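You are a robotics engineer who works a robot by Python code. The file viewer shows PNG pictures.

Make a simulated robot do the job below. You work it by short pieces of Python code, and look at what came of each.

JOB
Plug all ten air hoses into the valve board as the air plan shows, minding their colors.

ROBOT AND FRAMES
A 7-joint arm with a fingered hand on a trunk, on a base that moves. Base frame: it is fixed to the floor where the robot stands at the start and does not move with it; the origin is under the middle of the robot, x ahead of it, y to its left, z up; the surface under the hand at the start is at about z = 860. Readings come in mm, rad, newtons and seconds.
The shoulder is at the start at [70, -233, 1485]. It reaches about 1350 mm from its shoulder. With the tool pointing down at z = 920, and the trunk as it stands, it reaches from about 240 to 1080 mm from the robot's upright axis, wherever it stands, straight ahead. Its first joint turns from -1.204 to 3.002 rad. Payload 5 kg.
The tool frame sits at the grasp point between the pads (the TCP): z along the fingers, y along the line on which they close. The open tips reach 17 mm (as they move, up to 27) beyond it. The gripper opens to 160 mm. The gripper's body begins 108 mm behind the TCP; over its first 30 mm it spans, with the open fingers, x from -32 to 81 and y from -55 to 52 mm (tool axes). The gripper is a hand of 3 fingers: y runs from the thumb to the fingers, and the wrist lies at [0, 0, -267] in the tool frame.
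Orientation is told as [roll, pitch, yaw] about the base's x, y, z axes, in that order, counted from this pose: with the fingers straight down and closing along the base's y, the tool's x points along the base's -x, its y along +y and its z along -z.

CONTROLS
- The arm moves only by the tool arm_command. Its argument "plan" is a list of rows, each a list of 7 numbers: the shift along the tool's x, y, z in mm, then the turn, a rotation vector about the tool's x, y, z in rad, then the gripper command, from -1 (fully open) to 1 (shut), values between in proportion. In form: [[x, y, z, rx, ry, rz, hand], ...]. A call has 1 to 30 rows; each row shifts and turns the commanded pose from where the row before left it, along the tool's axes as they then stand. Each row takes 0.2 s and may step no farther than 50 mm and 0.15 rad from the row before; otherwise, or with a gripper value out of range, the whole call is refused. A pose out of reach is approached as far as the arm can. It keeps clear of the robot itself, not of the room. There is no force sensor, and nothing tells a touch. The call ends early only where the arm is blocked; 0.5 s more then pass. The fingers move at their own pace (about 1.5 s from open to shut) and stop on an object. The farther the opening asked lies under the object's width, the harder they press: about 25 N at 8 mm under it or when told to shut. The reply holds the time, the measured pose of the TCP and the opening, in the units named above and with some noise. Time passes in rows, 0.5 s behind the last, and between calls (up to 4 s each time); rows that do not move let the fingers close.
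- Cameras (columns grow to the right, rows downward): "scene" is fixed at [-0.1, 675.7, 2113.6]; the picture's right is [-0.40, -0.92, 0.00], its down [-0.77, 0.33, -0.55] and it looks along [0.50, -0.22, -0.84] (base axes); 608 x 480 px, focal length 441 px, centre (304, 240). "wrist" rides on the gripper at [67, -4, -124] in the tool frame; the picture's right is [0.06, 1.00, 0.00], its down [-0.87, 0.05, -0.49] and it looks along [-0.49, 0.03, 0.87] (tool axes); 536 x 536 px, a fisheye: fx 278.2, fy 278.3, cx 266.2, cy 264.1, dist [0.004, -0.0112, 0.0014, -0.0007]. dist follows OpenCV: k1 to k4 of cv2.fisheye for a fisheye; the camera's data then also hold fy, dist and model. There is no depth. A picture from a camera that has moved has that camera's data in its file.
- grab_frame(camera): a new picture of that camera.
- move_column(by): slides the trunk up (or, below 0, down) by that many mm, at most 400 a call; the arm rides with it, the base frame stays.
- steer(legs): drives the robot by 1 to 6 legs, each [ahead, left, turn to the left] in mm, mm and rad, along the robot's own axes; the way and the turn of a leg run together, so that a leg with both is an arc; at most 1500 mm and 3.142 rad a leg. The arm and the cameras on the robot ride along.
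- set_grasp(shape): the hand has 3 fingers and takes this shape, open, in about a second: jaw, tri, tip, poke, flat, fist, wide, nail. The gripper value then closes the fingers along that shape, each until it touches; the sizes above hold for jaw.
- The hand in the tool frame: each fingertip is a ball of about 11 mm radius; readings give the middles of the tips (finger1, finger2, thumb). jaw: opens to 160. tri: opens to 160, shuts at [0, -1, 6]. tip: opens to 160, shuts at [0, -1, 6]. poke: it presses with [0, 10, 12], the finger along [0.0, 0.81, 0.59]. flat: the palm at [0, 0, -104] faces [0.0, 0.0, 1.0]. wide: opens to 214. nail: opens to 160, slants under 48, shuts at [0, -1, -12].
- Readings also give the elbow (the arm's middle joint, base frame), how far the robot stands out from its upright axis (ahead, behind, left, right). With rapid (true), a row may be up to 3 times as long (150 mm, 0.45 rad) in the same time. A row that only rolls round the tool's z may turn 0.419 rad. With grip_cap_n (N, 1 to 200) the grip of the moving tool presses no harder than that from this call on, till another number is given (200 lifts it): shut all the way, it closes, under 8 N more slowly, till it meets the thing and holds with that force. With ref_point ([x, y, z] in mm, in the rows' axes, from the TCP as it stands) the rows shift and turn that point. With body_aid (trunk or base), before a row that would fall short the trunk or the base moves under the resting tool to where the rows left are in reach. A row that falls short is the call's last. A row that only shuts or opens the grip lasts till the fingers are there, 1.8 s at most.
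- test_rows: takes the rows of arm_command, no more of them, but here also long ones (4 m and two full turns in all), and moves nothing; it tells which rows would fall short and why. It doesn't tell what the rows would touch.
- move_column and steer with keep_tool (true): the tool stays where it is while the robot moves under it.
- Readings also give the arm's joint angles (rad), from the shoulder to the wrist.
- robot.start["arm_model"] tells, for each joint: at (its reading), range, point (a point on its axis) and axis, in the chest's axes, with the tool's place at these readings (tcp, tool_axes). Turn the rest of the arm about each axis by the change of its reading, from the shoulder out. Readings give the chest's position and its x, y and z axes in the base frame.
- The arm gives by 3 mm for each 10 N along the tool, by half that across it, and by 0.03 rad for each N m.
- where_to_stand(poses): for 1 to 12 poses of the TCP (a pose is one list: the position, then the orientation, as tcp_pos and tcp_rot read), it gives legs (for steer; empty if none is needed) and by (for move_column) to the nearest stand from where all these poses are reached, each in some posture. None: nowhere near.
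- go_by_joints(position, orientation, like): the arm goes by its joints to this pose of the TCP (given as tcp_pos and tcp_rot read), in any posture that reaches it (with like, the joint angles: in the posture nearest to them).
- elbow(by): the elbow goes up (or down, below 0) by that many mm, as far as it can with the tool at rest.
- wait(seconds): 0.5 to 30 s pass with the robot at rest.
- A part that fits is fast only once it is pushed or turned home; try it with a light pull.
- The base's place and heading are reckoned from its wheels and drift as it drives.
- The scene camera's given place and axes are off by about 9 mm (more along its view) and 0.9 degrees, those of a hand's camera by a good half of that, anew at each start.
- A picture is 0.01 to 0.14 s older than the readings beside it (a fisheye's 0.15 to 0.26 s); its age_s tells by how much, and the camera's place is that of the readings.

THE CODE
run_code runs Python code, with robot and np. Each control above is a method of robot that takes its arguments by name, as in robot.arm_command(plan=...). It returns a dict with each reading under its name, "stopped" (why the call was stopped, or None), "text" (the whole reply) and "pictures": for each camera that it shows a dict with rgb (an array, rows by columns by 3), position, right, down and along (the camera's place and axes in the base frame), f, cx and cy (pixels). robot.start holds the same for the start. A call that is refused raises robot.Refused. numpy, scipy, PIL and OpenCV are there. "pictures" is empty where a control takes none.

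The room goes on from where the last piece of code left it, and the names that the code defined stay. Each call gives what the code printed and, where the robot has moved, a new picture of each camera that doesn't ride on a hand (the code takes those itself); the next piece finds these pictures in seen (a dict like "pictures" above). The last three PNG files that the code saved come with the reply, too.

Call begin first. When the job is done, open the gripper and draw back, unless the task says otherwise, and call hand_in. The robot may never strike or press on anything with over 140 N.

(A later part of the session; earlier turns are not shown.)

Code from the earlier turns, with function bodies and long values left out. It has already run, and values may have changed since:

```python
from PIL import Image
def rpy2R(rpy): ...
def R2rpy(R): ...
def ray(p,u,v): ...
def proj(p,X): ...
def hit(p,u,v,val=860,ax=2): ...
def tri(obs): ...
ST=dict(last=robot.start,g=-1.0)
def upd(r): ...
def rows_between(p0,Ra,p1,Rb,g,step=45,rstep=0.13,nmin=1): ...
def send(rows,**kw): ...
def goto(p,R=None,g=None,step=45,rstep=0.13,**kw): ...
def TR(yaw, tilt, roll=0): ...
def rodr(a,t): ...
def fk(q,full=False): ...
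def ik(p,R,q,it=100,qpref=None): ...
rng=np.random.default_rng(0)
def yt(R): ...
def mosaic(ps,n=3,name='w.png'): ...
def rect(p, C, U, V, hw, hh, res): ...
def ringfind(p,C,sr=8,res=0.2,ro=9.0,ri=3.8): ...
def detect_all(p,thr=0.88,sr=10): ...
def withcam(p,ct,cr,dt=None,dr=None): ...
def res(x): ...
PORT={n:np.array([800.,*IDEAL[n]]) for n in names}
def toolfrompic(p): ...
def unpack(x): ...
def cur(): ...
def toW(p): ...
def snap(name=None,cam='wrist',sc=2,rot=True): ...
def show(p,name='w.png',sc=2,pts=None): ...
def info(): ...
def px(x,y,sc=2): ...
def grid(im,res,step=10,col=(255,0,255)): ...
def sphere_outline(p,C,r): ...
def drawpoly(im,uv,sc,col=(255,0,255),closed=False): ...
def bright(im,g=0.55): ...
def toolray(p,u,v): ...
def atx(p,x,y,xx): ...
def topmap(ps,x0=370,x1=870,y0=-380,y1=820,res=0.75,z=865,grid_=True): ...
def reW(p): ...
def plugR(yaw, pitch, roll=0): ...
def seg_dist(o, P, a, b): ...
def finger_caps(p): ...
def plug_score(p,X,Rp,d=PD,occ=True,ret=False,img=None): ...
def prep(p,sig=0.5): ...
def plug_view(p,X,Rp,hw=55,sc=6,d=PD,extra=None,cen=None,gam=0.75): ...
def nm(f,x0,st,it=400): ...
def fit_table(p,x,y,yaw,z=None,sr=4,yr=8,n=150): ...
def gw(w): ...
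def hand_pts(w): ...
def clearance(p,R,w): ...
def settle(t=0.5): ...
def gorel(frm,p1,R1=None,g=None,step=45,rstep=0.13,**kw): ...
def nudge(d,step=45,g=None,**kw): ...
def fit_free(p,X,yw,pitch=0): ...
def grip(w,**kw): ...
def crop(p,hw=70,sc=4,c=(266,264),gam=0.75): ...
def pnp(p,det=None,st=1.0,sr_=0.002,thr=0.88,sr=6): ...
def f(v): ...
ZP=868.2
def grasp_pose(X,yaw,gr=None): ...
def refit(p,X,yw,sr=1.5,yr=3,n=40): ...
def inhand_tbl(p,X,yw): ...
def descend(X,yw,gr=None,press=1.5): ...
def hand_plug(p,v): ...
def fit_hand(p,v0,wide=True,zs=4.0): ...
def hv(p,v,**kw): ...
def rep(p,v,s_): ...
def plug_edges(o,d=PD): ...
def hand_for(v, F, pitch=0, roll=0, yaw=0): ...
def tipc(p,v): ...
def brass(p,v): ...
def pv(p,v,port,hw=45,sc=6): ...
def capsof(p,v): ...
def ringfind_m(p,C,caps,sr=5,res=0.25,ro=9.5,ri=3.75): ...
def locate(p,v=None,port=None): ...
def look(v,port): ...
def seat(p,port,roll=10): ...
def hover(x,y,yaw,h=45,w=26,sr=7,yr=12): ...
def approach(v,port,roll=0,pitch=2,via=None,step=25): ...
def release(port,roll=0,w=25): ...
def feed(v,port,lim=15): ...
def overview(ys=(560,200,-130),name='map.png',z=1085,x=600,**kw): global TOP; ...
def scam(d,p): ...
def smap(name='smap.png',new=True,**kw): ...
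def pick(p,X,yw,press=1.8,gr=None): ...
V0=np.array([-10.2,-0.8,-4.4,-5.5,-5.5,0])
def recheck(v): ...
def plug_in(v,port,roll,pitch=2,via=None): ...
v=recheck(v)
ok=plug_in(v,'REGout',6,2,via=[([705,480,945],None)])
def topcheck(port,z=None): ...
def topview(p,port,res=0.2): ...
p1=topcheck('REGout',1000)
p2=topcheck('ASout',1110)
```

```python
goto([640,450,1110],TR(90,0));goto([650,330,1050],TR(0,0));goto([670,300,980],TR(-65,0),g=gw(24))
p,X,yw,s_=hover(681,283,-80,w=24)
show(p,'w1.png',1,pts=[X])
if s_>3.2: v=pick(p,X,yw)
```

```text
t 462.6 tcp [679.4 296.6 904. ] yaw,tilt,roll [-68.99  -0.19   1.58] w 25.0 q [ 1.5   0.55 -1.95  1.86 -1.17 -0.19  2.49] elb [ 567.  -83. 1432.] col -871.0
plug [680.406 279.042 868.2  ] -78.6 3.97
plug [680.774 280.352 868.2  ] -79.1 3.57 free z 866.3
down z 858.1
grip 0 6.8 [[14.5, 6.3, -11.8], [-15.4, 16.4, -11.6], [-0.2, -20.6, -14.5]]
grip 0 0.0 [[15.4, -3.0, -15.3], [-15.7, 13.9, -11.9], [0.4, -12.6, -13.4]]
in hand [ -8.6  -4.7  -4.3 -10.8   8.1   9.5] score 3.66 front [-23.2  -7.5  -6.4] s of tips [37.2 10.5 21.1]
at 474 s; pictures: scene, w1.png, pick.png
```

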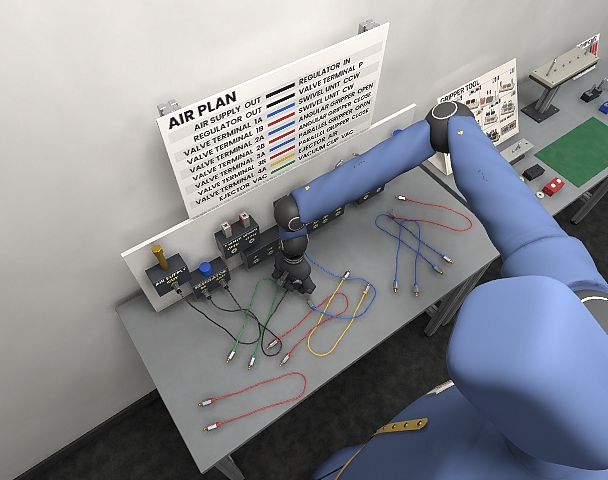

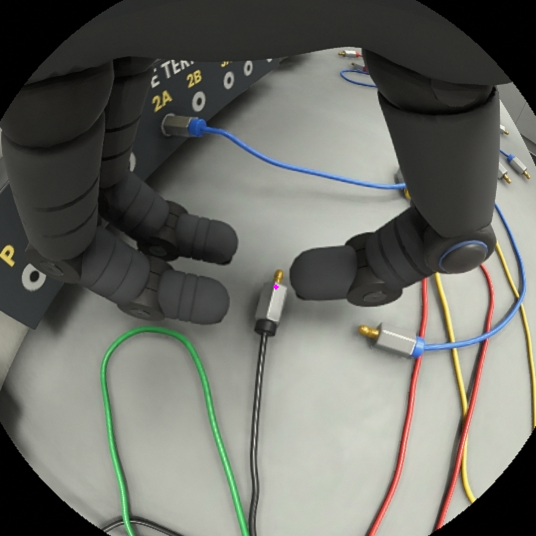

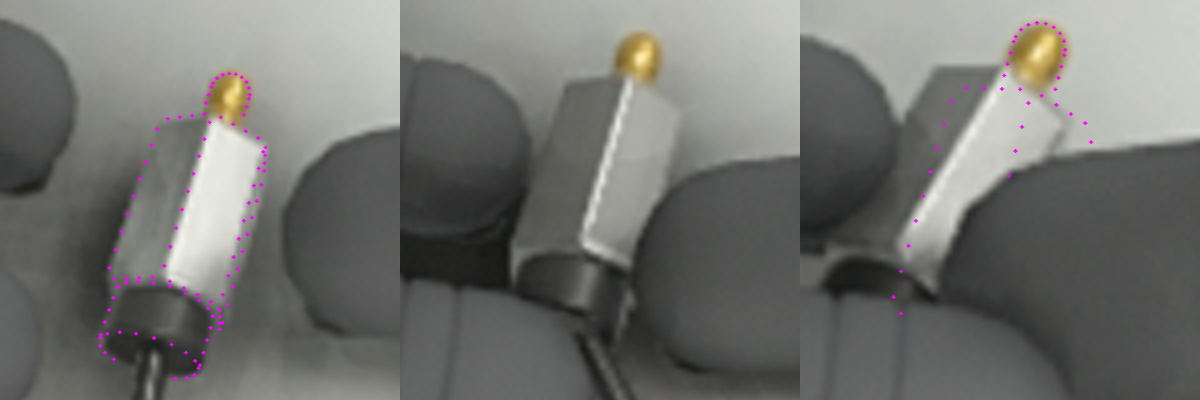

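```python
def putdown(z=867,w=26):
    p0,R_=cur();goto([p0[0],p0[1],z],step=8);settle();grip(w);nudge([0,0,35],step=10);settle()
GR=dict(phi=8,tilt=0,roll=1.2,s=22.8,n=-0.4,h=-10.5)
def pick(p,X,yw,press=1.8,gr=None):
    gr=GR if gr is None else gr
    pg,Rg=grasp_pose(X,yw,gr)
    gorel(p['tcp'],pg+[0,0,16],Rg,step=12);settle()
    p=snap();X,yw,s_=refit(p,X,yw,2.5,6,100);pg,Rg=grasp_pose(X,yw,gr);print('plug',X,round(yw,1),round(s_,2))
    gorel(p['tcp'],pg+[0,0,-press],Rg,step=5);settle()
    for k in range(3):
        p=snap();t,R=p['tcp'];X,yw,s_=refit(p,X,yw,1.5,3,40);X2,yw2,_=fit_free(p,X,yw);Rp=plugR(yw,0)
        hh=t[2]-X2[2];o=p['position'];zz=t[2]-(gr['h']+np.clip(hh-gr['h'],-1,6)*0.4);X3=o+(X2-o)*(zz-o[2])/(X2[2]-o[2])
        d=Rp.T@(t-X3);print(' down: s,n',(-d[0]).round(1),d[1].round(1),'h',hh.round(1),'phi',((yt(R)[0]-yw+180)%360-180).round(1),'z',round(cur()[0][2],1),round(s_,2))
        if hh>gr['h']+3.0 and cur()[0][2]>860.5: print('NOT DOWN');show(p,'pick.png');return None
        if abs(-d[0]-gr['s'])<0.9 or k==2: break
        nudge([0,0,4]);nudge(Rp@[-gr['s']-d[0],gr['n']-d[1],0]);nudge([0,0,-4]);settle()
    ims=[plug_view(p,X2,plugR(yw2,0),hw=50,sc=4)]
    grip(0,grip_cap_n=5);ims.append(crop(snap(),50,4,(266,280)))
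    nudge([0,0,4],step=8);nudge([0,0,6],step=8);nudge([0,0,20],step=8)
    ST['g']=1.0;send([[0,0,0,0,0,0,1]],grip_cap_n=12);settle();grip(0,grip_cap_n=25);settle(1)
    p=snap();v,s_=fit_hand(p,V0,zs=1.0);rep(p,v,s_);ims.append(hv(p,v,hw=40,sc=5))
    Image.fromarray(np.hstack(ims)).save('pick.png');return v
putdown()
p=snap();X,yw,s_=fit_table(p,679,282,-92,sr=6,yr=15,n=500);print(X,yw,s_);show(p,'w1.png',1,pts=[X]);info()
```

```text
grip 26 25.4 [[14.9, 23.2, -11.7], [-15.0, 23.3, -11.2], [0.1, -25.7, -12.3]]
[679.036 276.454 868.2  ] -87.70476772311861 3.8684236829357204
t 478.8 tcp [673.1 300.5 900.4] yaw,tilt,roll [-67.94   0.27   1.35] w 25.4 q [ 1.49  0.54 -1.95  1.86 -1.17 -0.21  2.49] elb [ 567.  -73. 1429.] col -875.0
at 479 s; pictures: scene, w1.png
```

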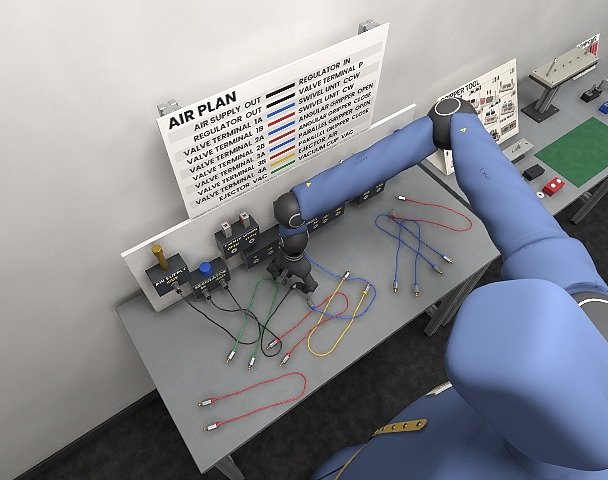

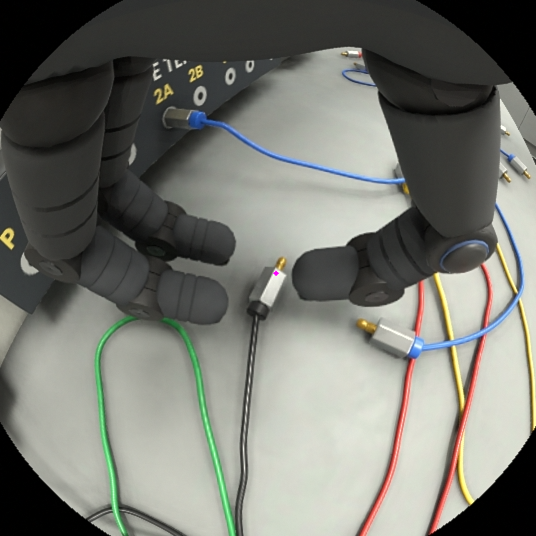

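```python
v=pick(p,X,yw)
```

```text
plug [677.896 276.826 868.2  ] -88.1 3.61
 down: s,n 24.3 -1.6 h -7.7 phi 7.6 z 857.5 3.36
 down: s,n 21.7 0.5 h -7.9 phi 8.4 z 858.1 3.27
 down: s,n 22.5 -0.1 h -8.1 phi 7.9 z 859.6 3.27
grip 0 7.2 [[14.7, 10.4, -11.8], [-15.1, 14.5, -10.4], [0.1, -16.9, -13.9]]
grip 0 0.2 [[15.0, 0.8, -15.2], [-15.1, 13.0, -9.5], [0.1, -13.7, -12.2]]
in hand [ -9.   -1.7  -4.3 -19.1   4.2  14.9] score 4.1 front [-23.2  -6.6  -5.4] s of tips [37.7 13.7 19.1]
at 493 s; pictures: scene, pick.png
```

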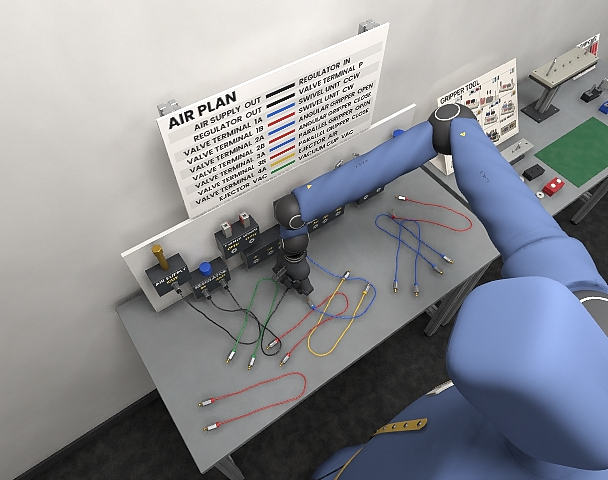

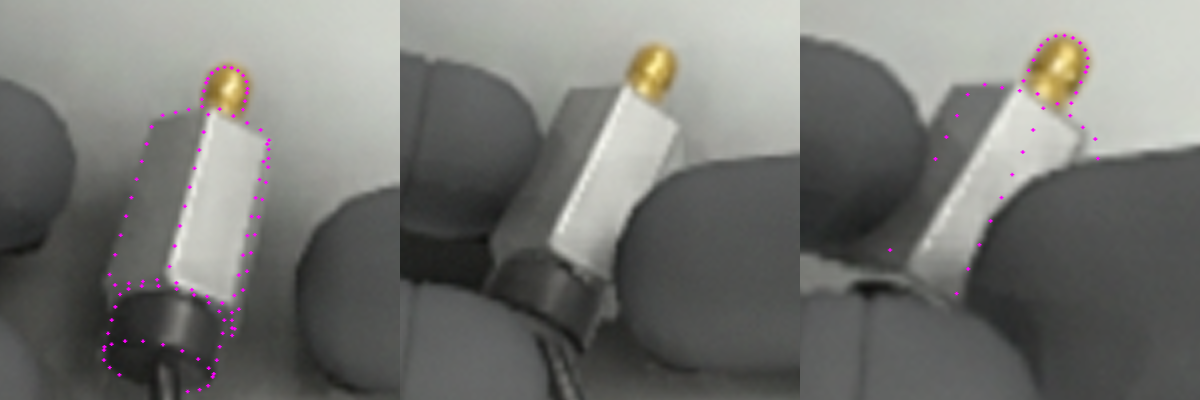

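```python
putdown(w=28)
p=snap();X,yw,s_=fit_table(p,677,282,-97,sr=6,yr=15,n=500);print(X,yw,s_);info()
Image.fromarray(plug_view(p,X,plugR(yw,0),hw=50,sc=5)).save('w1.png')
```

```text
grip 28 27.2 [[15.3, 23.8, -11.5], [-15.7, 24.3, -10.9], [-0.2, -26.4, -14.5]]
[675.701 274.255 868.2  ] -100.8978561436513 3.42894237157167
t 498.3 tcp [675.8 297.8 902.6] yaw,tilt,roll [-79.99  -0.19   1.58] w 27.2 q [ 1.48  0.55 -1.93  1.86 -1.19 -0.22  2.68] elb [ 565.  -79. 1424.] col -875.0
at 498 s; pictures: scene, w1.png
```

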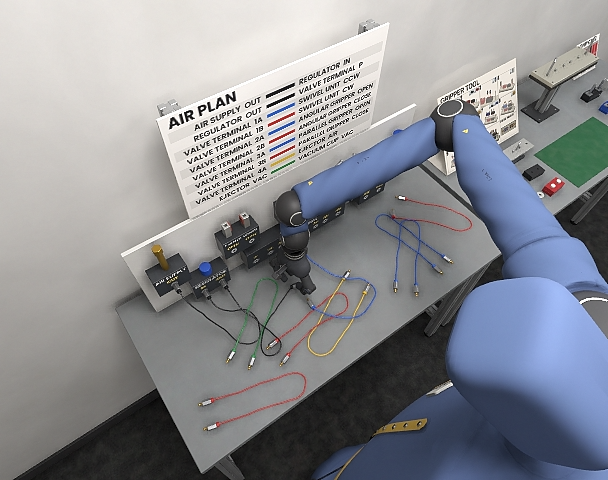

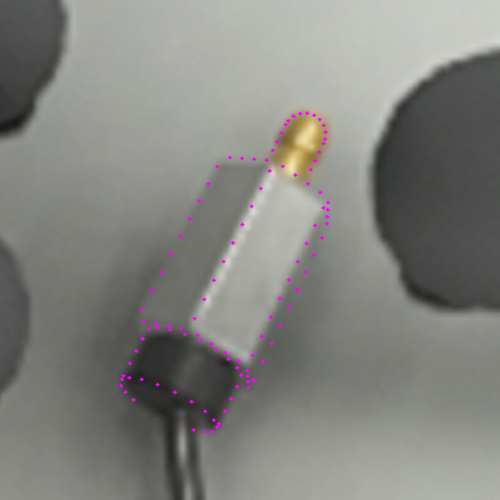

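```python
GR=dict(phi=8,tilt=0,roll=1.2,s=21.5,n=-2.5,h=-10.5)
def down(p,X,yw,press=2.3,gr=None):
    gr=GR if gr is None else gr
    pg,Rg=grasp_pose(X,yw,gr)
    gorel(p['tcp'],pg+[0,0,16],Rg,step=12);settle()
    p=snap();X,yw,s_=refit(p,X,yw,2.5,6,100);pg,Rg=grasp_pose(X,yw,gr);print('plug',X,round(yw,1),round(s_,2))
    gorel(p['tcp'],pg+[0,0,-press],Rg,step=5);settle()
    for k in range(3):
        p=snap();t,R=p['tcp'];X,yw,s_=refit(p,X,yw,1.5,3,40);X2,yw2,_=fit_free(p,X,yw);Rp=plugR(yw,0)
        hh=t[2]-X2[2];o=p['position'];zz=t[2]+10.0;X3=o+(X2-o)*(zz-o[2])/(X2[2]-o[2])
        d=Rp.T@(t-X3);print(' down: s,n',(-d[0]).round(1),d[1].round(1),'h',hh.round(1),'phi',((yt(R)[0]-yw+180)%360-180).round(1),'z',round(cur()[0][2],1),round(t[2],1),round(s_,2))
        if hh>gr['h']+3.5 and cur()[0][2]>860.5: print('NOT DOWN');show(p,'pick.png');return None
        if abs(-d[0]-gr['s'])<1.0 or k==2: break
        nudge([0,0,5]);nudge(0.8*Rp@[-gr['s']-d[0],gr['n']-d[1],0]);nudge([0,0,-5]);settle()
    return p,X2,yw2
p,X2,yw2=down(p,X,yw);ims=[crop(p,50,4,(266,280))]
for w in (20,15,10,0):
    grip(w,grip_cap_n=5);ims.append(crop(snap(),50,4,(266,280)))
Image.fromarray(np.hstack(ims)).save('w1.png')
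```

```text
plug [676.784 274.53  868.2  ] -101.0 3.5
 down: s,n 21.5 -2.4 h -8.6 phi 7.8 z 858.1 857.2 3.3
grip 20 22.7 [[14.3, 20.3, -13.0], [-14.7, 20.8, -12.8], [0.3, -21.2, -15.2]]
grip 15 16.9 [[15.1, 17.9, -12.6], [-15.3, 18.6, -12.6], [-0.1, -19.1, -15.1]]
grip 10 14.9 [[14.6, 15.2, -12.7], [-15.0, 16.9, -13.3], [0.0, -18.1, -14.2]]
grip 0 14.8 [[14.6, 15.2, -12.7], [-15.0, 16.9, -13.3], [0.0, -18.1, -14.2]]
at 506 s; pictures: scene, w1.png
```

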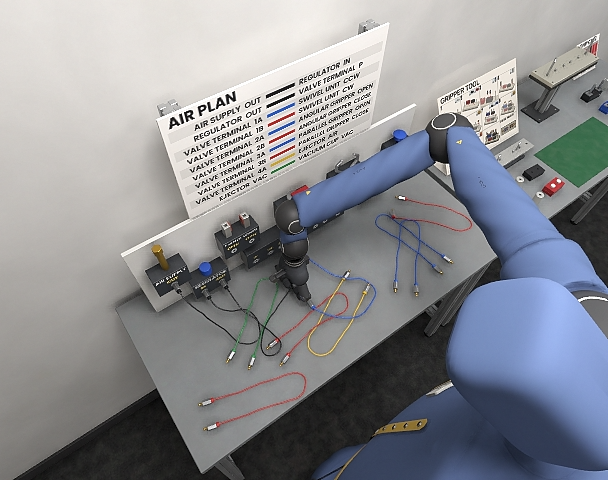

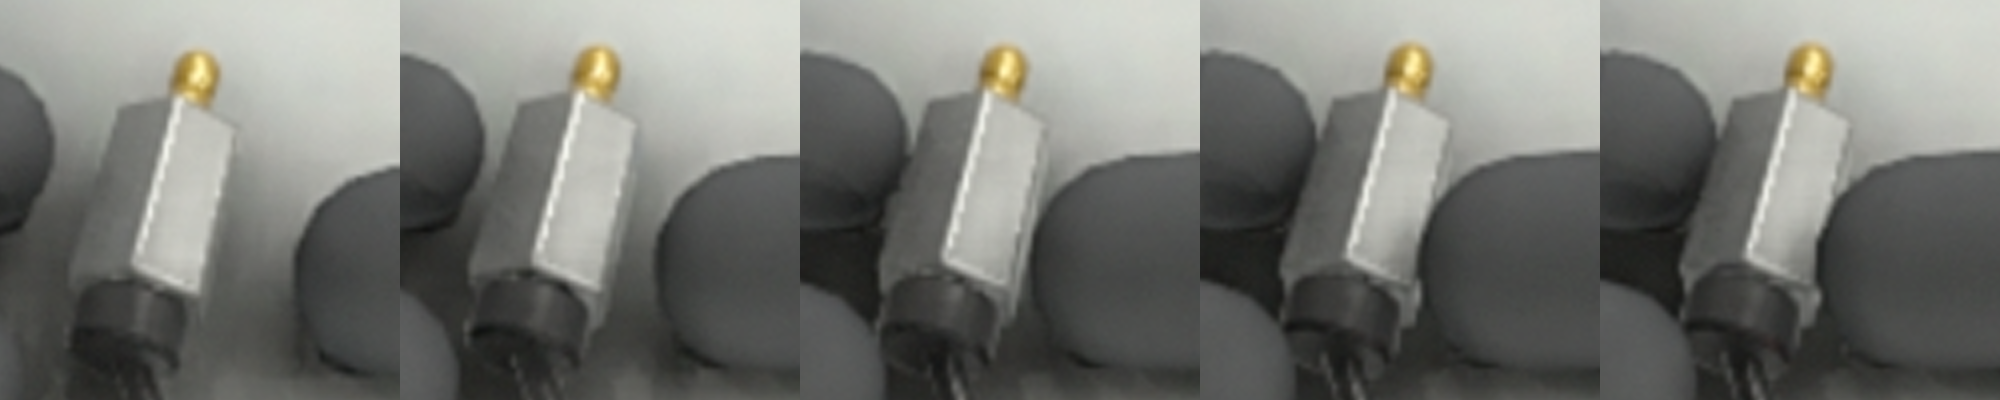

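```python
def lift_fit(ims):
    nudge([0,0,4],step=8);ims.append(crop(snap(),50,4,(266,280)));nudge([0,0,6],step=8);nudge([0,0,20],step=8);ims.append(crop(snap(),50,4,(266,280)))
    ST['g']=1.0;send([[0,0,0,0,0,0,1]],grip_cap_n=12);settle();grip(0,grip_cap_n=25);settle(1)
    p=snap();v,s_=fit_hand(p,V0,zs=1.0);rep(p,v,s_);ims.append(hv(p,v,hw=40,sc=5))
    Image.fromarray(np.hstack(ims)).save('pick.png');return v
v=lift_fit([])
```

```text
grip 0 0.1 [[14.9, -0.8, -14.9], [-14.9, 16.6, -10.0], [-0.1, -13.1, -13.2]]
in hand [ -7.7   2.4  -4.2 -11.8   2.  -23. ] score 4.17 front [-22.4  -0.7  -4.7] s of tips [36.1 10.7 19.7]
at 512 s; pictures: scene, pick.png
```

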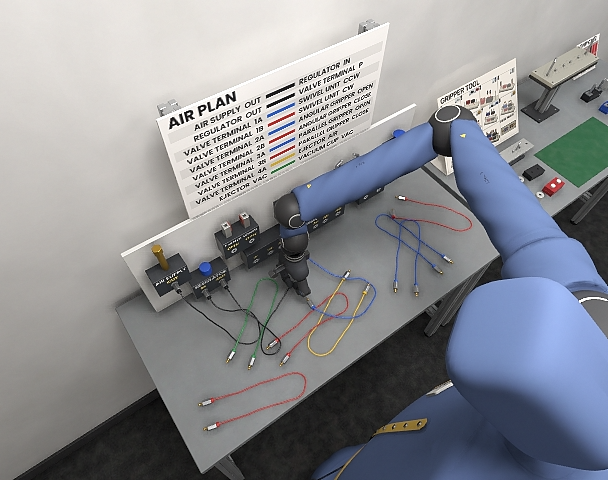

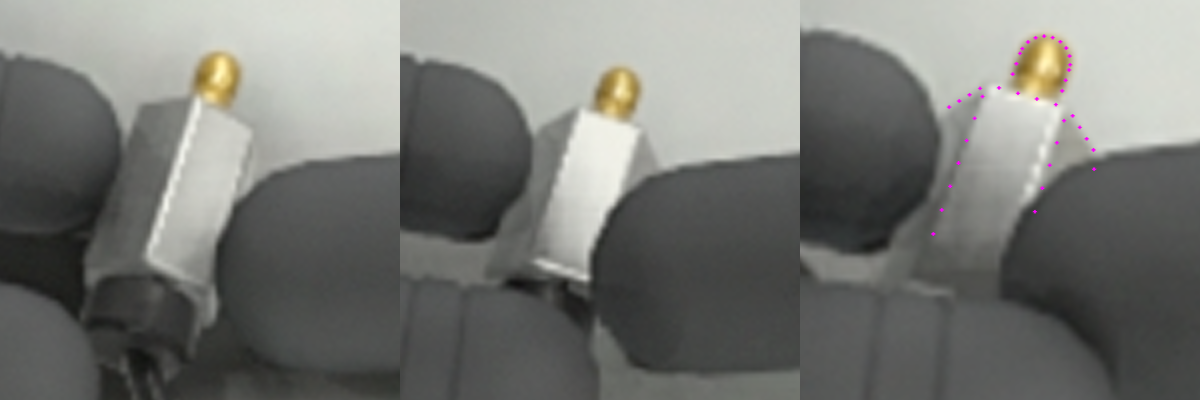

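```python
goto([684,285,880],TR(-58,0,1.2),step=10);goto([690,268,872],step=5);putdown(w=26)
p=snap();X,yw,s_=fit_table(p,692,256,-72,sr=6,yr=15,n=500);print(X,yw,s_);info()
a=plug_view(p,X,plugR(yw,0),hw=50,sc=4)
GR=dict(phi=11,tilt=-0.7,roll=1.2,s=23.0,n=-1.5,h=-10.5)
p,X2,yw2=down(p,X,yw,press=1.2);ims=[a,crop(p,50,4,(266,280))]
grip(0,grip_cap_n=5);ims.append(crop(snap(),50,4,(266,280)))
Image.fromarray(np.hstack(ims)).save('w1.png')
v=lift_fit([])
```

```text
grip 26 26.3 [[14.3, 23.0, -12.4], [-14.7, 24.4, -11.8], [0.5, -24.6, -13.0]]
[697.881 245.949 868.2  ] -70.10332986248997 3.9706051089456
t 519.5 tcp [689.9 268.5 903.1] yaw,tilt,roll [-57.87  -0.01   0.99] w 26.4 q [ 1.52  0.58 -1.98  1.83 -1.14 -0.17  2.25] elb [ 559.  -93. 1445.] col -875.0
plug [699.286 245.968 868.2  ] -70.0 3.68
 down: s,n 24.6 -1.8 h -8.9 phi 10.6 z 857.6 857.7 3.46
 down: s,n 22.8 -1.0 h -8.9 phi 10.5 z 859.2 858.4 3.52
grip 0 8.8 [[15.2, 11.9, -11.7], [-14.5, 13.9, -11.3], [-0.2, -17.6, -13.9]]
grip 0 0.1 [[15.5, 0.3, -15.8], [-14.9, 13.9, -10.1], [-0.4, -13.8, -11.5]]
in hand [ -7.7  -0.8  -4.3 -16.6   3.7  12. ] score 3.63 front [-22.1  -5.1  -5.3] s of tips [36.8 11.9 17.8]
at 532 s; pictures: scene, w1.png, pick.png
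```

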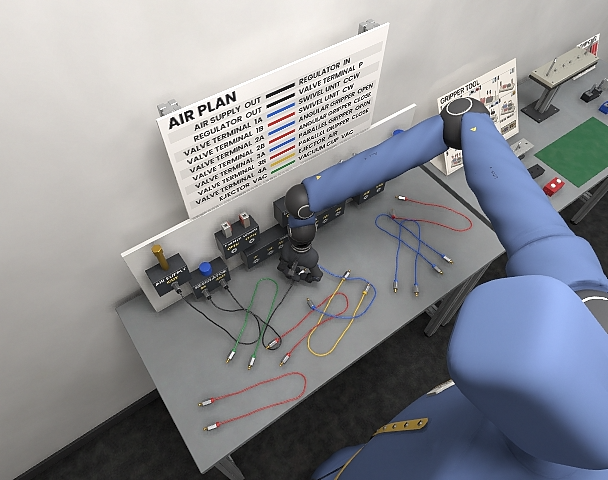

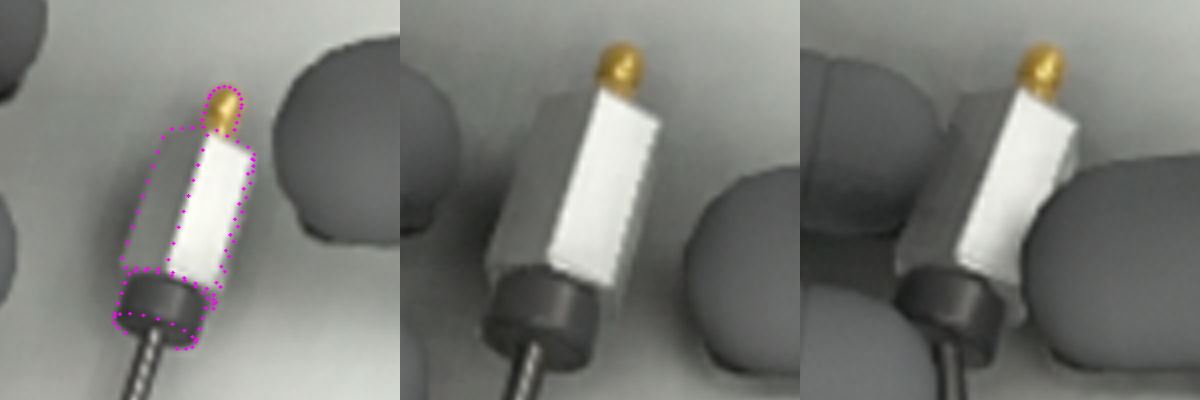

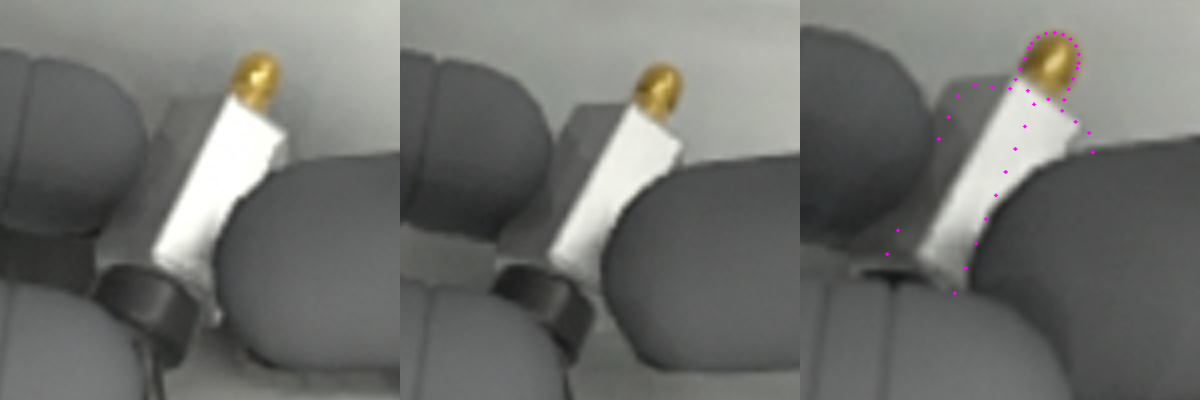

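```python
goto([690,275,878],TR(-52,0,1.2),step=10);putdown(w=26)
p=snap();X,yw,s_=fit_table(p,694,262,-72,sr=6,yr=15,n=500);print(X,yw,s_);info()
GR=dict(phi=1,tilt=1,roll=1.2,s=24.8,n=-1.0,h=-10.5)
p,X2,yw2=down(p,X,yw,press=1.2);ims=[crop(p,50,4,(266,280))]
nudge([0,0,4.0]);settle();p=snap();inhand_tbl(p,X2*[1,1,0]+[0,0,ZP],yw2);ims.append(crop(p,50,4,(266,280)))
grip(0,grip_cap_n=5);ims.append(crop(snap(),50,4,(266,280)))
Image.fromarray(np.hstack(ims)).save('w1.png')
v=lift_fit([])
```

```text
grip 26 24.9 [[15.2, 23.0, -12.5], [-14.7, 24.3, -11.3], [0.0, -25.7, -12.6]]
[699.913 254.659 868.2  ] -69.94352899747904 3.75034638163893
t 537.8 tcp [689.7 274.3 901.9] yaw,tilt,roll [-52.14   0.1    0.87] w 24.9 q [ 1.51  0.57 -1.99  1.83 -1.13 -0.17  2.15] elb [ 563.  -88. 1446.] col -879.0
plug [701.526 253.818 868.2  ] -70.0 3.72
 down: s,n 24.5 -0.0 h -8.9 phi 0.9 z 857.9 857.9 3.5
 tcp [692.394 276.411 860.551] [-69.      0.903   1.224] plug in tool [-25.104   0.189  -6.148] -70.0 3.6
grip 0 6.1 [[14.7, 10.1, -11.6], [-15.0, 13.6, -12.0], [-0.2, -16.4, -14.1]]
grip 0 0.0 [[15.2, -0.8, -16.3], [-15.1, 13.2, -9.6], [-0.1, -14.2, -11.8]]
in hand [ -8.8   0.3  -4.4 -21.1   1.2   8. ] score 4.07 front [-22.8  -5.1  -4.7] s of tips [36.7 13.6 17.7]
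at 550 s; pictures: scene, w1.png, pick.png
```

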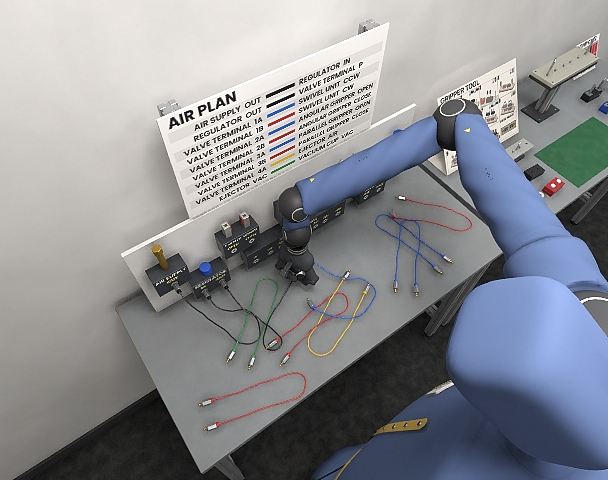

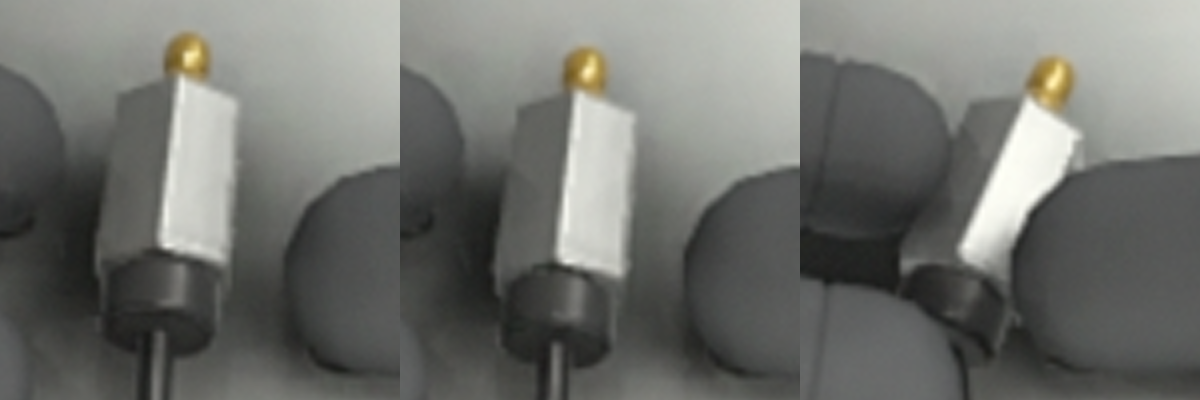

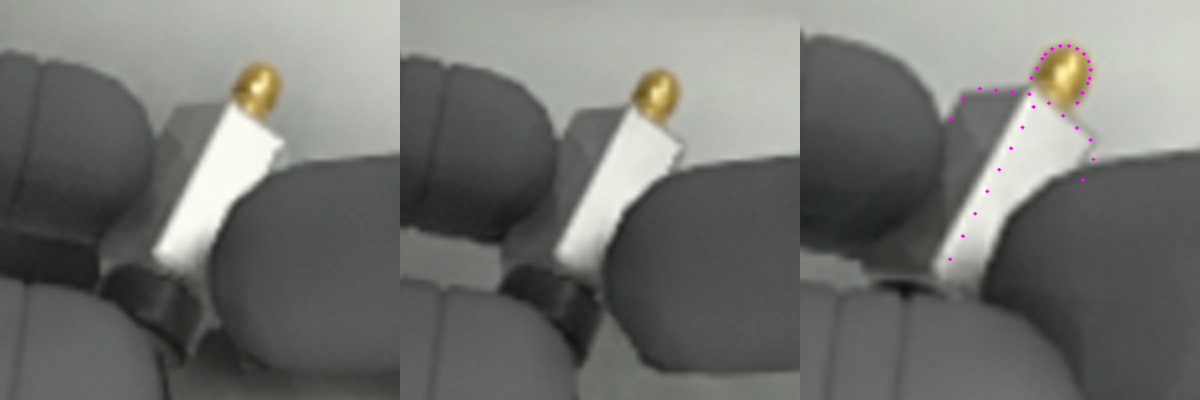

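```python
def relay(x,y,hy):
    goto([x,y,878],TR(hy,0,1.2),step=10);putdown(w=26)
    t,R=cur();Xg,Rp=hand_plug(dict(tcp=(t,R)),v);c=Xg-10*Rp[:,0]
    p=snap();X,yw,s_=fit_table(p,c[0],c[1],np.degrees(np.arctan2(Rp[1,0],Rp[0,0])),sr=5,yr=12,n=400);print(X,yw,s_);return p,X,yw
p,X,yw=relay(690,275,-50)
GR=dict(phi=1,tilt=1,roll=1.2,s=24.8,n=-0.5,h=-10.5)
p,X2,yw2=down(p,X,yw,press=1.2);ims=[]
nudge([0,0,6.8]);settle();p=snap();inhand_tbl(p,X2*[1,1,0]+[0,0,ZP],yw2);ims.append(crop(p,50,4,(266,280)))
for w in (12,8,0):
    grip(w,grip_cap_n=5);ims.append(crop(snap(),50,4,(266,280)))
Image.fromarray(np.hstack(ims)).save('w1.png')
```

```text
grip 26 25.6 [[15.4, 23.0, -12.0], [-15.7, 24.0, -11.3], [-0.1, -24.7, -12.7]]
[700.843 253.907 868.2  ] -67.8224711931893 3.7867546814760615
plug [699.862 253.967 868.2  ] -67.5 3.65
 down: s,n 25.9 0.2 h -8.1 phi 0.6 z 858.7 858.3 3.59
 down: s,n 25.1 -0.3 h -8.4 phi 0.8 z 858.2 858.4 3.53
 tcp [689.958 277.609 863.133] [-66.528   0.979   1.185] plug in tool [-26.913   0.622  -2.434] -67.8 3.69
grip 12 11.8 [[15.6, 16.1, -11.4], [-15.2, 16.7, -11.5], [-0.1, -17.7, -13.3]]
grip 8 8.7 [[15.8, 13.1, -12.8], [-15.0, 14.2, -12.0], [0.2, -14.3, -14.4]]
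grip 0 6.9 [[15.8, 13.1, -12.8], [-15.0, 14.2, -12.0], [0.2, -14.3, -14.4]]
at 566 s; pictures: scene, w1.png
```

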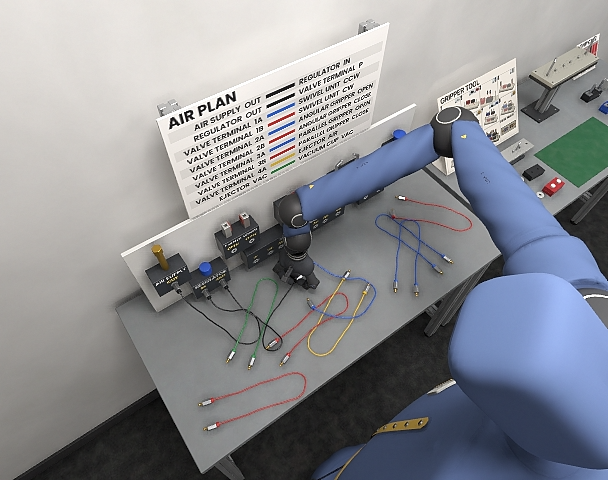

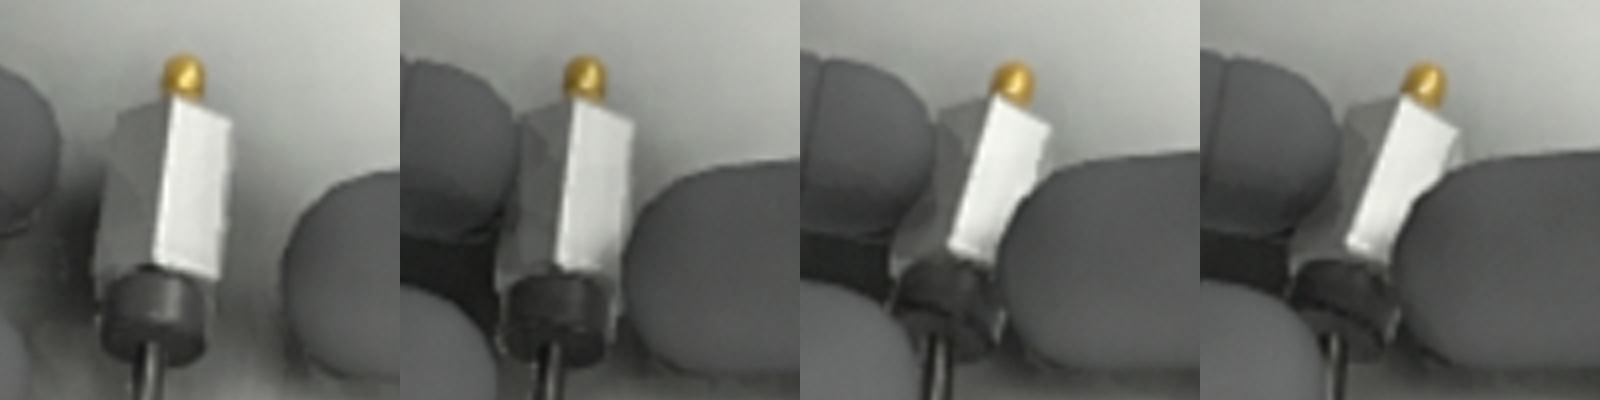

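```python
def fit_hand(p,v0,wide=True,zs=4.0,rg=(3,3,2,14,14,25),n=400):
    v0=np.array(v0,float)
    def f(v,img):
        X,Rp=hand_plug(p,v);return -plug_score(p,X,Rp,img=img)+0.02*((v[2]-v0[2])/zs)**2+0.005*((v[5]-v0[5])/10)**2
    i1=prep(p,1.2);i0=prep(p);res_=[]
    if wide:
        c=v0+rng.uniform(-1,1,(n,6))*rg;c[0]=v0
        b,nb=brass(p,v0)
        if nb>25:   # swing each trial so its tip lies on the brass blob
            for w in c[1:]:
                X,Rp=hand_plug(p,w);T=X+8.7*Rp[:,0];o,d=ray(p,*b);w[:3]+=p['tcp'][1].T@(o+d*((T-o)@d)-T)
        sc=np.array([f(v,i1) for v in c]);c=[v0]+list(c[np.argsort(sc)[:6]])
    else: c=[v0,v0+[.7,0,-1.2,0,2,0],v0-[.7,0,-1.2,0,2,0]]
    for v in c:
        if wide: v,_=nm(lambda v:f(v,i1),v,[1,1,1,3,4,6],150)
        res_.append(nm(lambda v:f(v,i0),v,[.5,.5,1,1.5,3,4],250))
    v,s_=min(res_,key=lambda a:a[1])
    for _ in range(2): v,s_=nm(lambda v:f(v,i0),v,[-.4,.3,.8,-1,-2,3],200)
    return v,-s_
V0=np.array([-10.0,-0.5,-4.4,-10,-4,0])
v=lift_fit([])
```

```text
grip 0 0.2 [[14.7, 1.8, -16.8], [-15.4, 14.7, -10.0], [-0.2, -12.4, -13.0]]
in hand [-10.5   2.6  -3.8 -15.8  -3.   -7.3] score 4.2 front [-25.   -1.5  -3. ] s of tips [39.7 13.9 21.3]
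at 571 s; pictures: scene, pick.png
```

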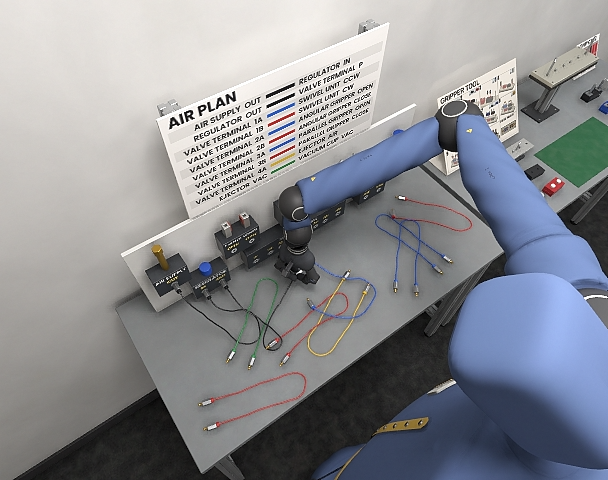

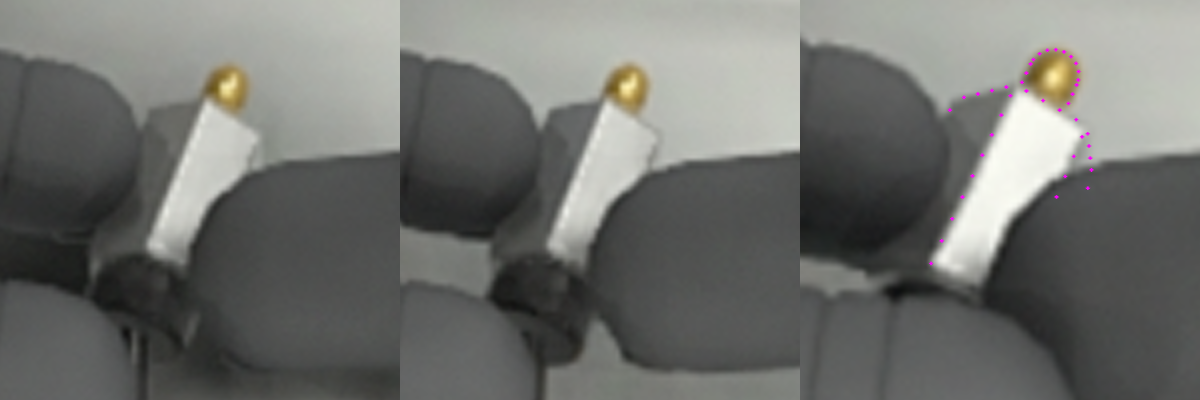

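```python
def down(p,X,yw,press=1.0,gr=None):
    gr=GR if gr is None else gr
    pg,Rg=grasp_pose(X,yw,gr)
    gorel(p['tcp'],pg+[0,0,14],Rg,step=12);settle()
    p=snap();X,yw,s_=refit(p,X,yw,2.5,6,100);pg,Rg=grasp_pose(X,yw,gr);print('plug',X,round(yw,1),round(s_,2))
    gorel(p['tcp'],pg+[0,0,-press],Rg,step=5);settle()
    for k in range(3):
        p=snap();t,R=p['tcp'];X,yw,s_=refit(p,X,yw,1.5,3,40);X2,yw2,_=fit_free(p,X,yw);Rp=plugR(yw,0)
        hh=t[2]-X2[2];o=p['position'];zz=t[2]-gr['h']-0.5;X3=o+(X2-o)*(zz-o[2])/(X2[2]-o[2])
        d=Rp.T@(t-X3);print(' down: s,n',(-d[0]).round(1),d[1].round(1),'h',hh.round(1),'phi',((yt(R)[0]-yw+180)%360-180).round(1),'z',round(cur()[0][2],1),round(t[2],1),round(s_,2))
        if hh>gr['h']+3.5 and cur()[0][2]>ZP+gr['h']+2.8: print('NOT DOWN');show(p,'pick.png');return None
        if abs(-d[0]-gr['s'])<1.1 or k==2: break
        nudge([0,0,5]);nudge(0.8*Rp@[-gr['s']-d[0],gr['n']-d[1],0]);nudge([0,0,-5]);settle()
    return p,X2,yw2
p,X,yw=relay(690,275,-53)
GR=dict(phi=9,tilt=9,roll=0,s=23.3,n=-1.0,h=-6.8)
p,X2,yw2=down(p,X,yw,press=1.0);ims=[crop(p,50,4,(266,280))]
grip(0,grip_cap_n=5);ims.append(crop(snap(),50,4,(266,280)))
V0=np.array([-10.0,-0.5,-4.4,-10,-7,0])
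v=lift_fit(ims)
```

```text
grip 26 25.9 [[15.1, 22.8, -11.1], [-15.5, 23.2, -12.5], [0.3, -24.8, -13.4]]
[701.    255.712 868.2  ] -69.68174877206354 3.874776428162768
plug [700.467 256.335 868.2  ] -69.2 3.54
 down: s,n 24.1 -1.6 h -4.5 phi 9.6 z 860.7 861.4 3.44
grip 0 2.3 [[14.8, 5.9, -11.9], [-14.8, 13.5, -12.0], [-0.3, -15.6, -12.5]]
grip 0 0.0 [[14.6, 0.6, -13.9], [-15.9, 13.8, -9.4], [0.2, -13.7, -11.9]]
in hand [ -8.7   1.6  -4.6 -14.5  -4.1   4.7] score 4.24 front [-23.2  -2.1  -3.5] s of tips [37.9 11.4 20.3]
at 588 s; pictures: scene, pick.png
```

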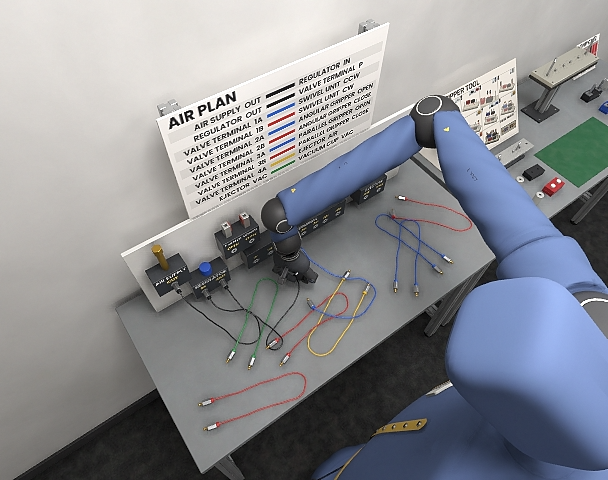

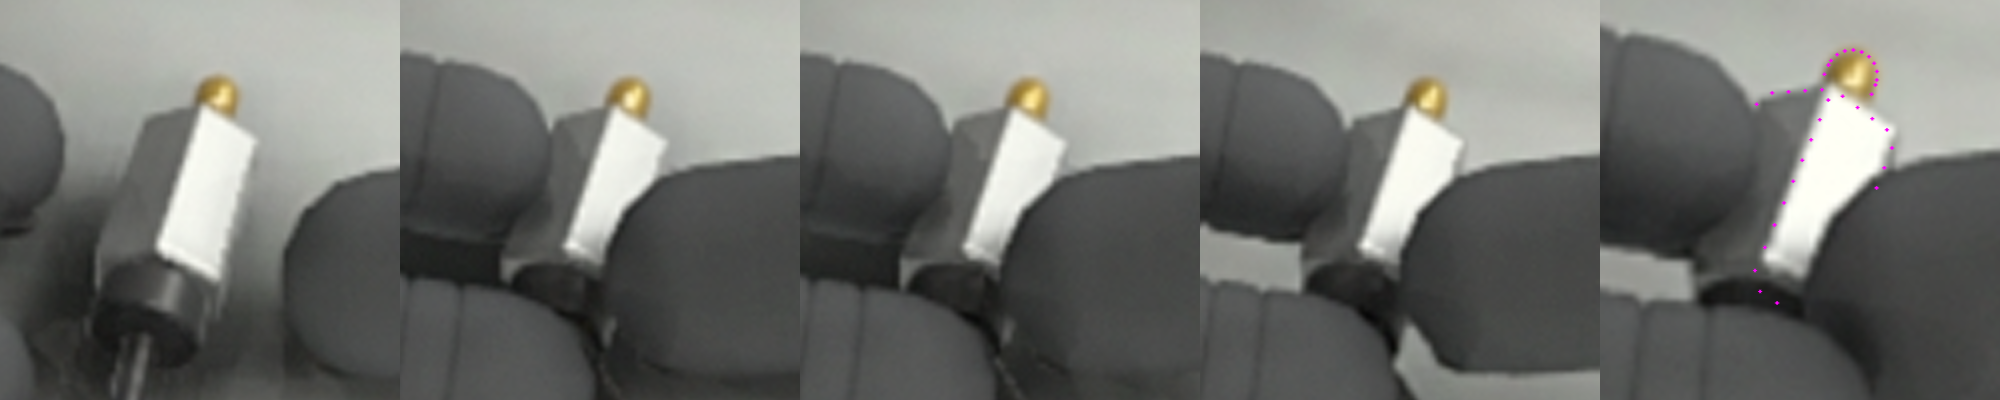

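```python
goto([680,300,920],TR(-30,6),step=12);goto([670,345,930],TR(10,6),step=12);settle()
p=snap();v,s_=fit_hand(p,v,zs=1.0,rg=(2,2,1,5,8,15),n=200);rep(p,v,s_);Image.fromarray(hv(p,v,hw=40)).save('w2.png')
ok=plug_in(v,'P',0,3)
```

```text
in hand [ -8.    0.7  -4.9 -13.3  -3.5  -1.7] score 3.32 front [-22.6  -2.7  -3.9] s of tips [37.5 10.6 20.1]
clearance at home (-2.8, array([  -4.,  -25., -130.]))
t 593.4 tcp [741.5 352.1 913.5] yaw,tilt,roll [13.16  6.34 -1.29] w 0.0 q [ 1.55  0.4  -2.04  1.73 -1.07 -0.2   1.08] elb [ 599.   -4. 1475.] col -890.0
tip-port [-25.5  -0.4   1.6] yaw/pitch [-0.2  3. ] brass [260.1 304.2] 81 ['P'] w 0.0
tip-port [-7.7  0.5  0.9] yaw/pitch [0.4 3.3] brass [260.1 304. ] 77 ['P'] w 0.0
brass offset [-1.   1.7]
tip-port [-7.7  0.5  0.9] yaw/pitch [0.4 3.3] brass [260.1 304. ] 77 ['P'] w 0.0
tip-port [-3.4  0.2 -0.7] yaw/pitch [0.3 3.2] brass [258.7 307.7] 136 ['P'] w 0.0
tip-port [-2.   0.4  0. ] yaw/pitch [0.4 3.3] brass [259.2 306.4] 113 ['P'] w 0.0
tip-port [-0.1 -0.1  0.8] yaw/pitch [0.3 3.4] brass [259.4 305.6] 83 ['P'] w 0.0
tip-port [2.1 0.1 0.1] yaw/pitch [0.5 3.4] brass [259.8 304.7] 67 ['P'] w 0.0
tip-port [ 3.6 -0.3  0.6] yaw/pitch [0.4 3.4] brass [260.2 303.4] 29 ['P'] w 0.0
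tip-port [ 4.4 -0.4  0.4] yaw/pitch [0.6 3.3] brass [260.3 303. ] 21 ['P'] w 0.0
tip-port [ 5.  -0.1  0.3] yaw/pitch [0.5 3.3] brass [260.  302.5] 14 ['P'] w 0.0
tip-port [ 6.2 -0.2 -0.2] yaw/pitch [0.5 3.2] brass [260.6 302.3] 1 ['P'] w 0.0
tip-port [9.9 0.  0.3] yaw/pitch [0.5 3.2] brass [0. 0.] 0 ['P', '1B'] w 0.0
tip-port [ 9.9 -0.1  0.4] yaw/pitch [0.5 3.1] brass [0. 0.] 0 ['P', '1B'] w 0.0
cmd 17.0 ok False
at 605 s; pictures: scene, w2.png, feed.png
```

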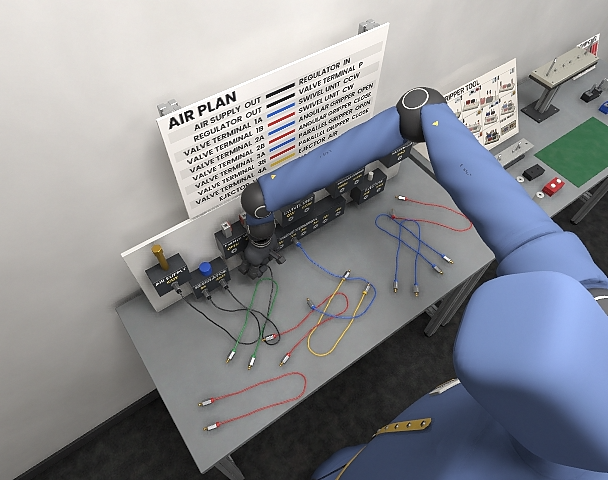

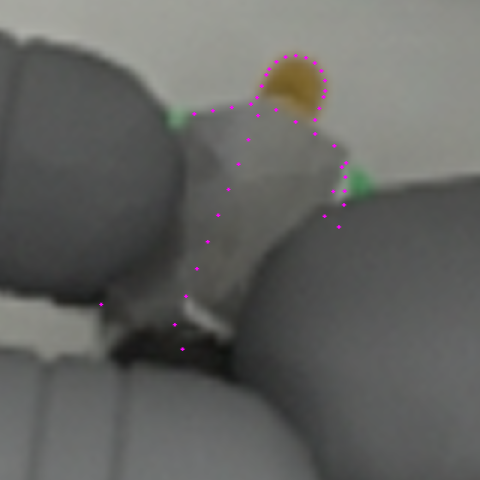

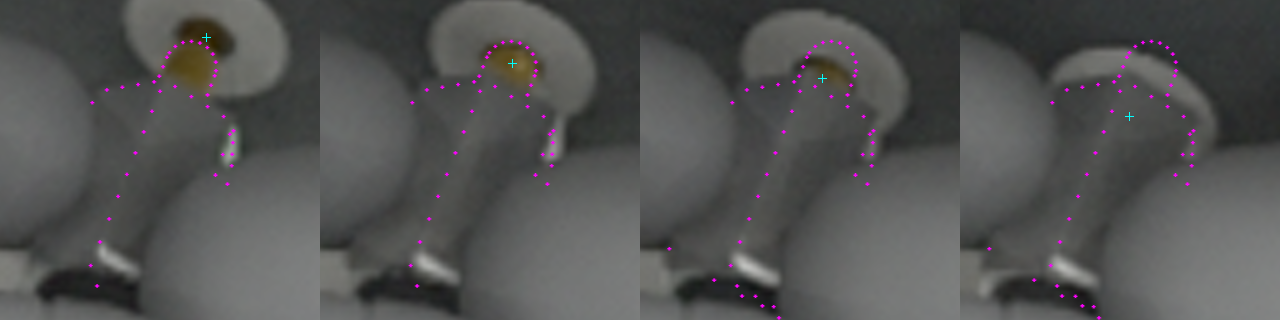

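```python
port='P'
nudge([-6.5,0,0]);settle();p,e=look(v,port);ims=[pv(p,v,port,hw=32,sc=5)]
grip(21);p,e=look(v,port);ims.append(pv(p,v,port,hw=32,sc=5))
nudge([-5,0,0]);settle();p,e=look(v,port);ims.append(pv(p,v,port,hw=32,sc=5))
grip(0,grip_cap_n=15);settle();p,e=look(v,port);ims.append(pv(p,v,port,hw=32,sc=5))
for d in (3,3,1.5):
    nudge([d,0,0]);settle();p,e=look(v,port)
ims.append(pv(p,v,port,hw=32,sc=5));Image.fromarray(np.hstack(ims)).save('feed.png')
```

```text
tip-port [ 9.8 -0.   0.6] yaw/pitch [0.4 3.2] brass [0. 0.] 0 ['P', '1B'] w 0.0
grip 21 22.1 [[15.0, 21.5, -12.6], [-15.5, 21.2, -12.0], [-0.1, -22.7, -13.6]]
tip-port [10.1 -0.5  1.3] yaw/pitch [0.3 3.4] brass [0. 0.] 0 ['P', '1B'] w 22.1
tip-port [ 6.2 -0.2 -0.2] yaw/pitch [0.5 3.2] brass [0. 0.] 0 ['P'] w 21.6
grip 0 2.6 [[15.7, 7.0, -14.2], [-15.9, 15.2, -11.4], [0.2, -13.8, -12.9]]
tip-port [ 6.  -0.3  0. ] yaw/pitch [0.5 3.2] brass [0. 0.] 0 ['P'] w 0.7
tip-port [ 6.5 -0.2 -0.2] yaw/pitch [0.5 3.2] brass [0. 0.] 0 ['P'] w 0.0
tip-port [ 8.6 -0.5  0.2] yaw/pitch [0.6 3.2] brass [0. 0.] 0 ['P', '1B'] w 0.0
tip-port [ 9.7 -0.5 -0.5] yaw/pitch [0.6 3.2] brass [0. 0.] 0 ['P', '1B'] w 0.2
at 615 s; pictures: scene, feed.png
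```

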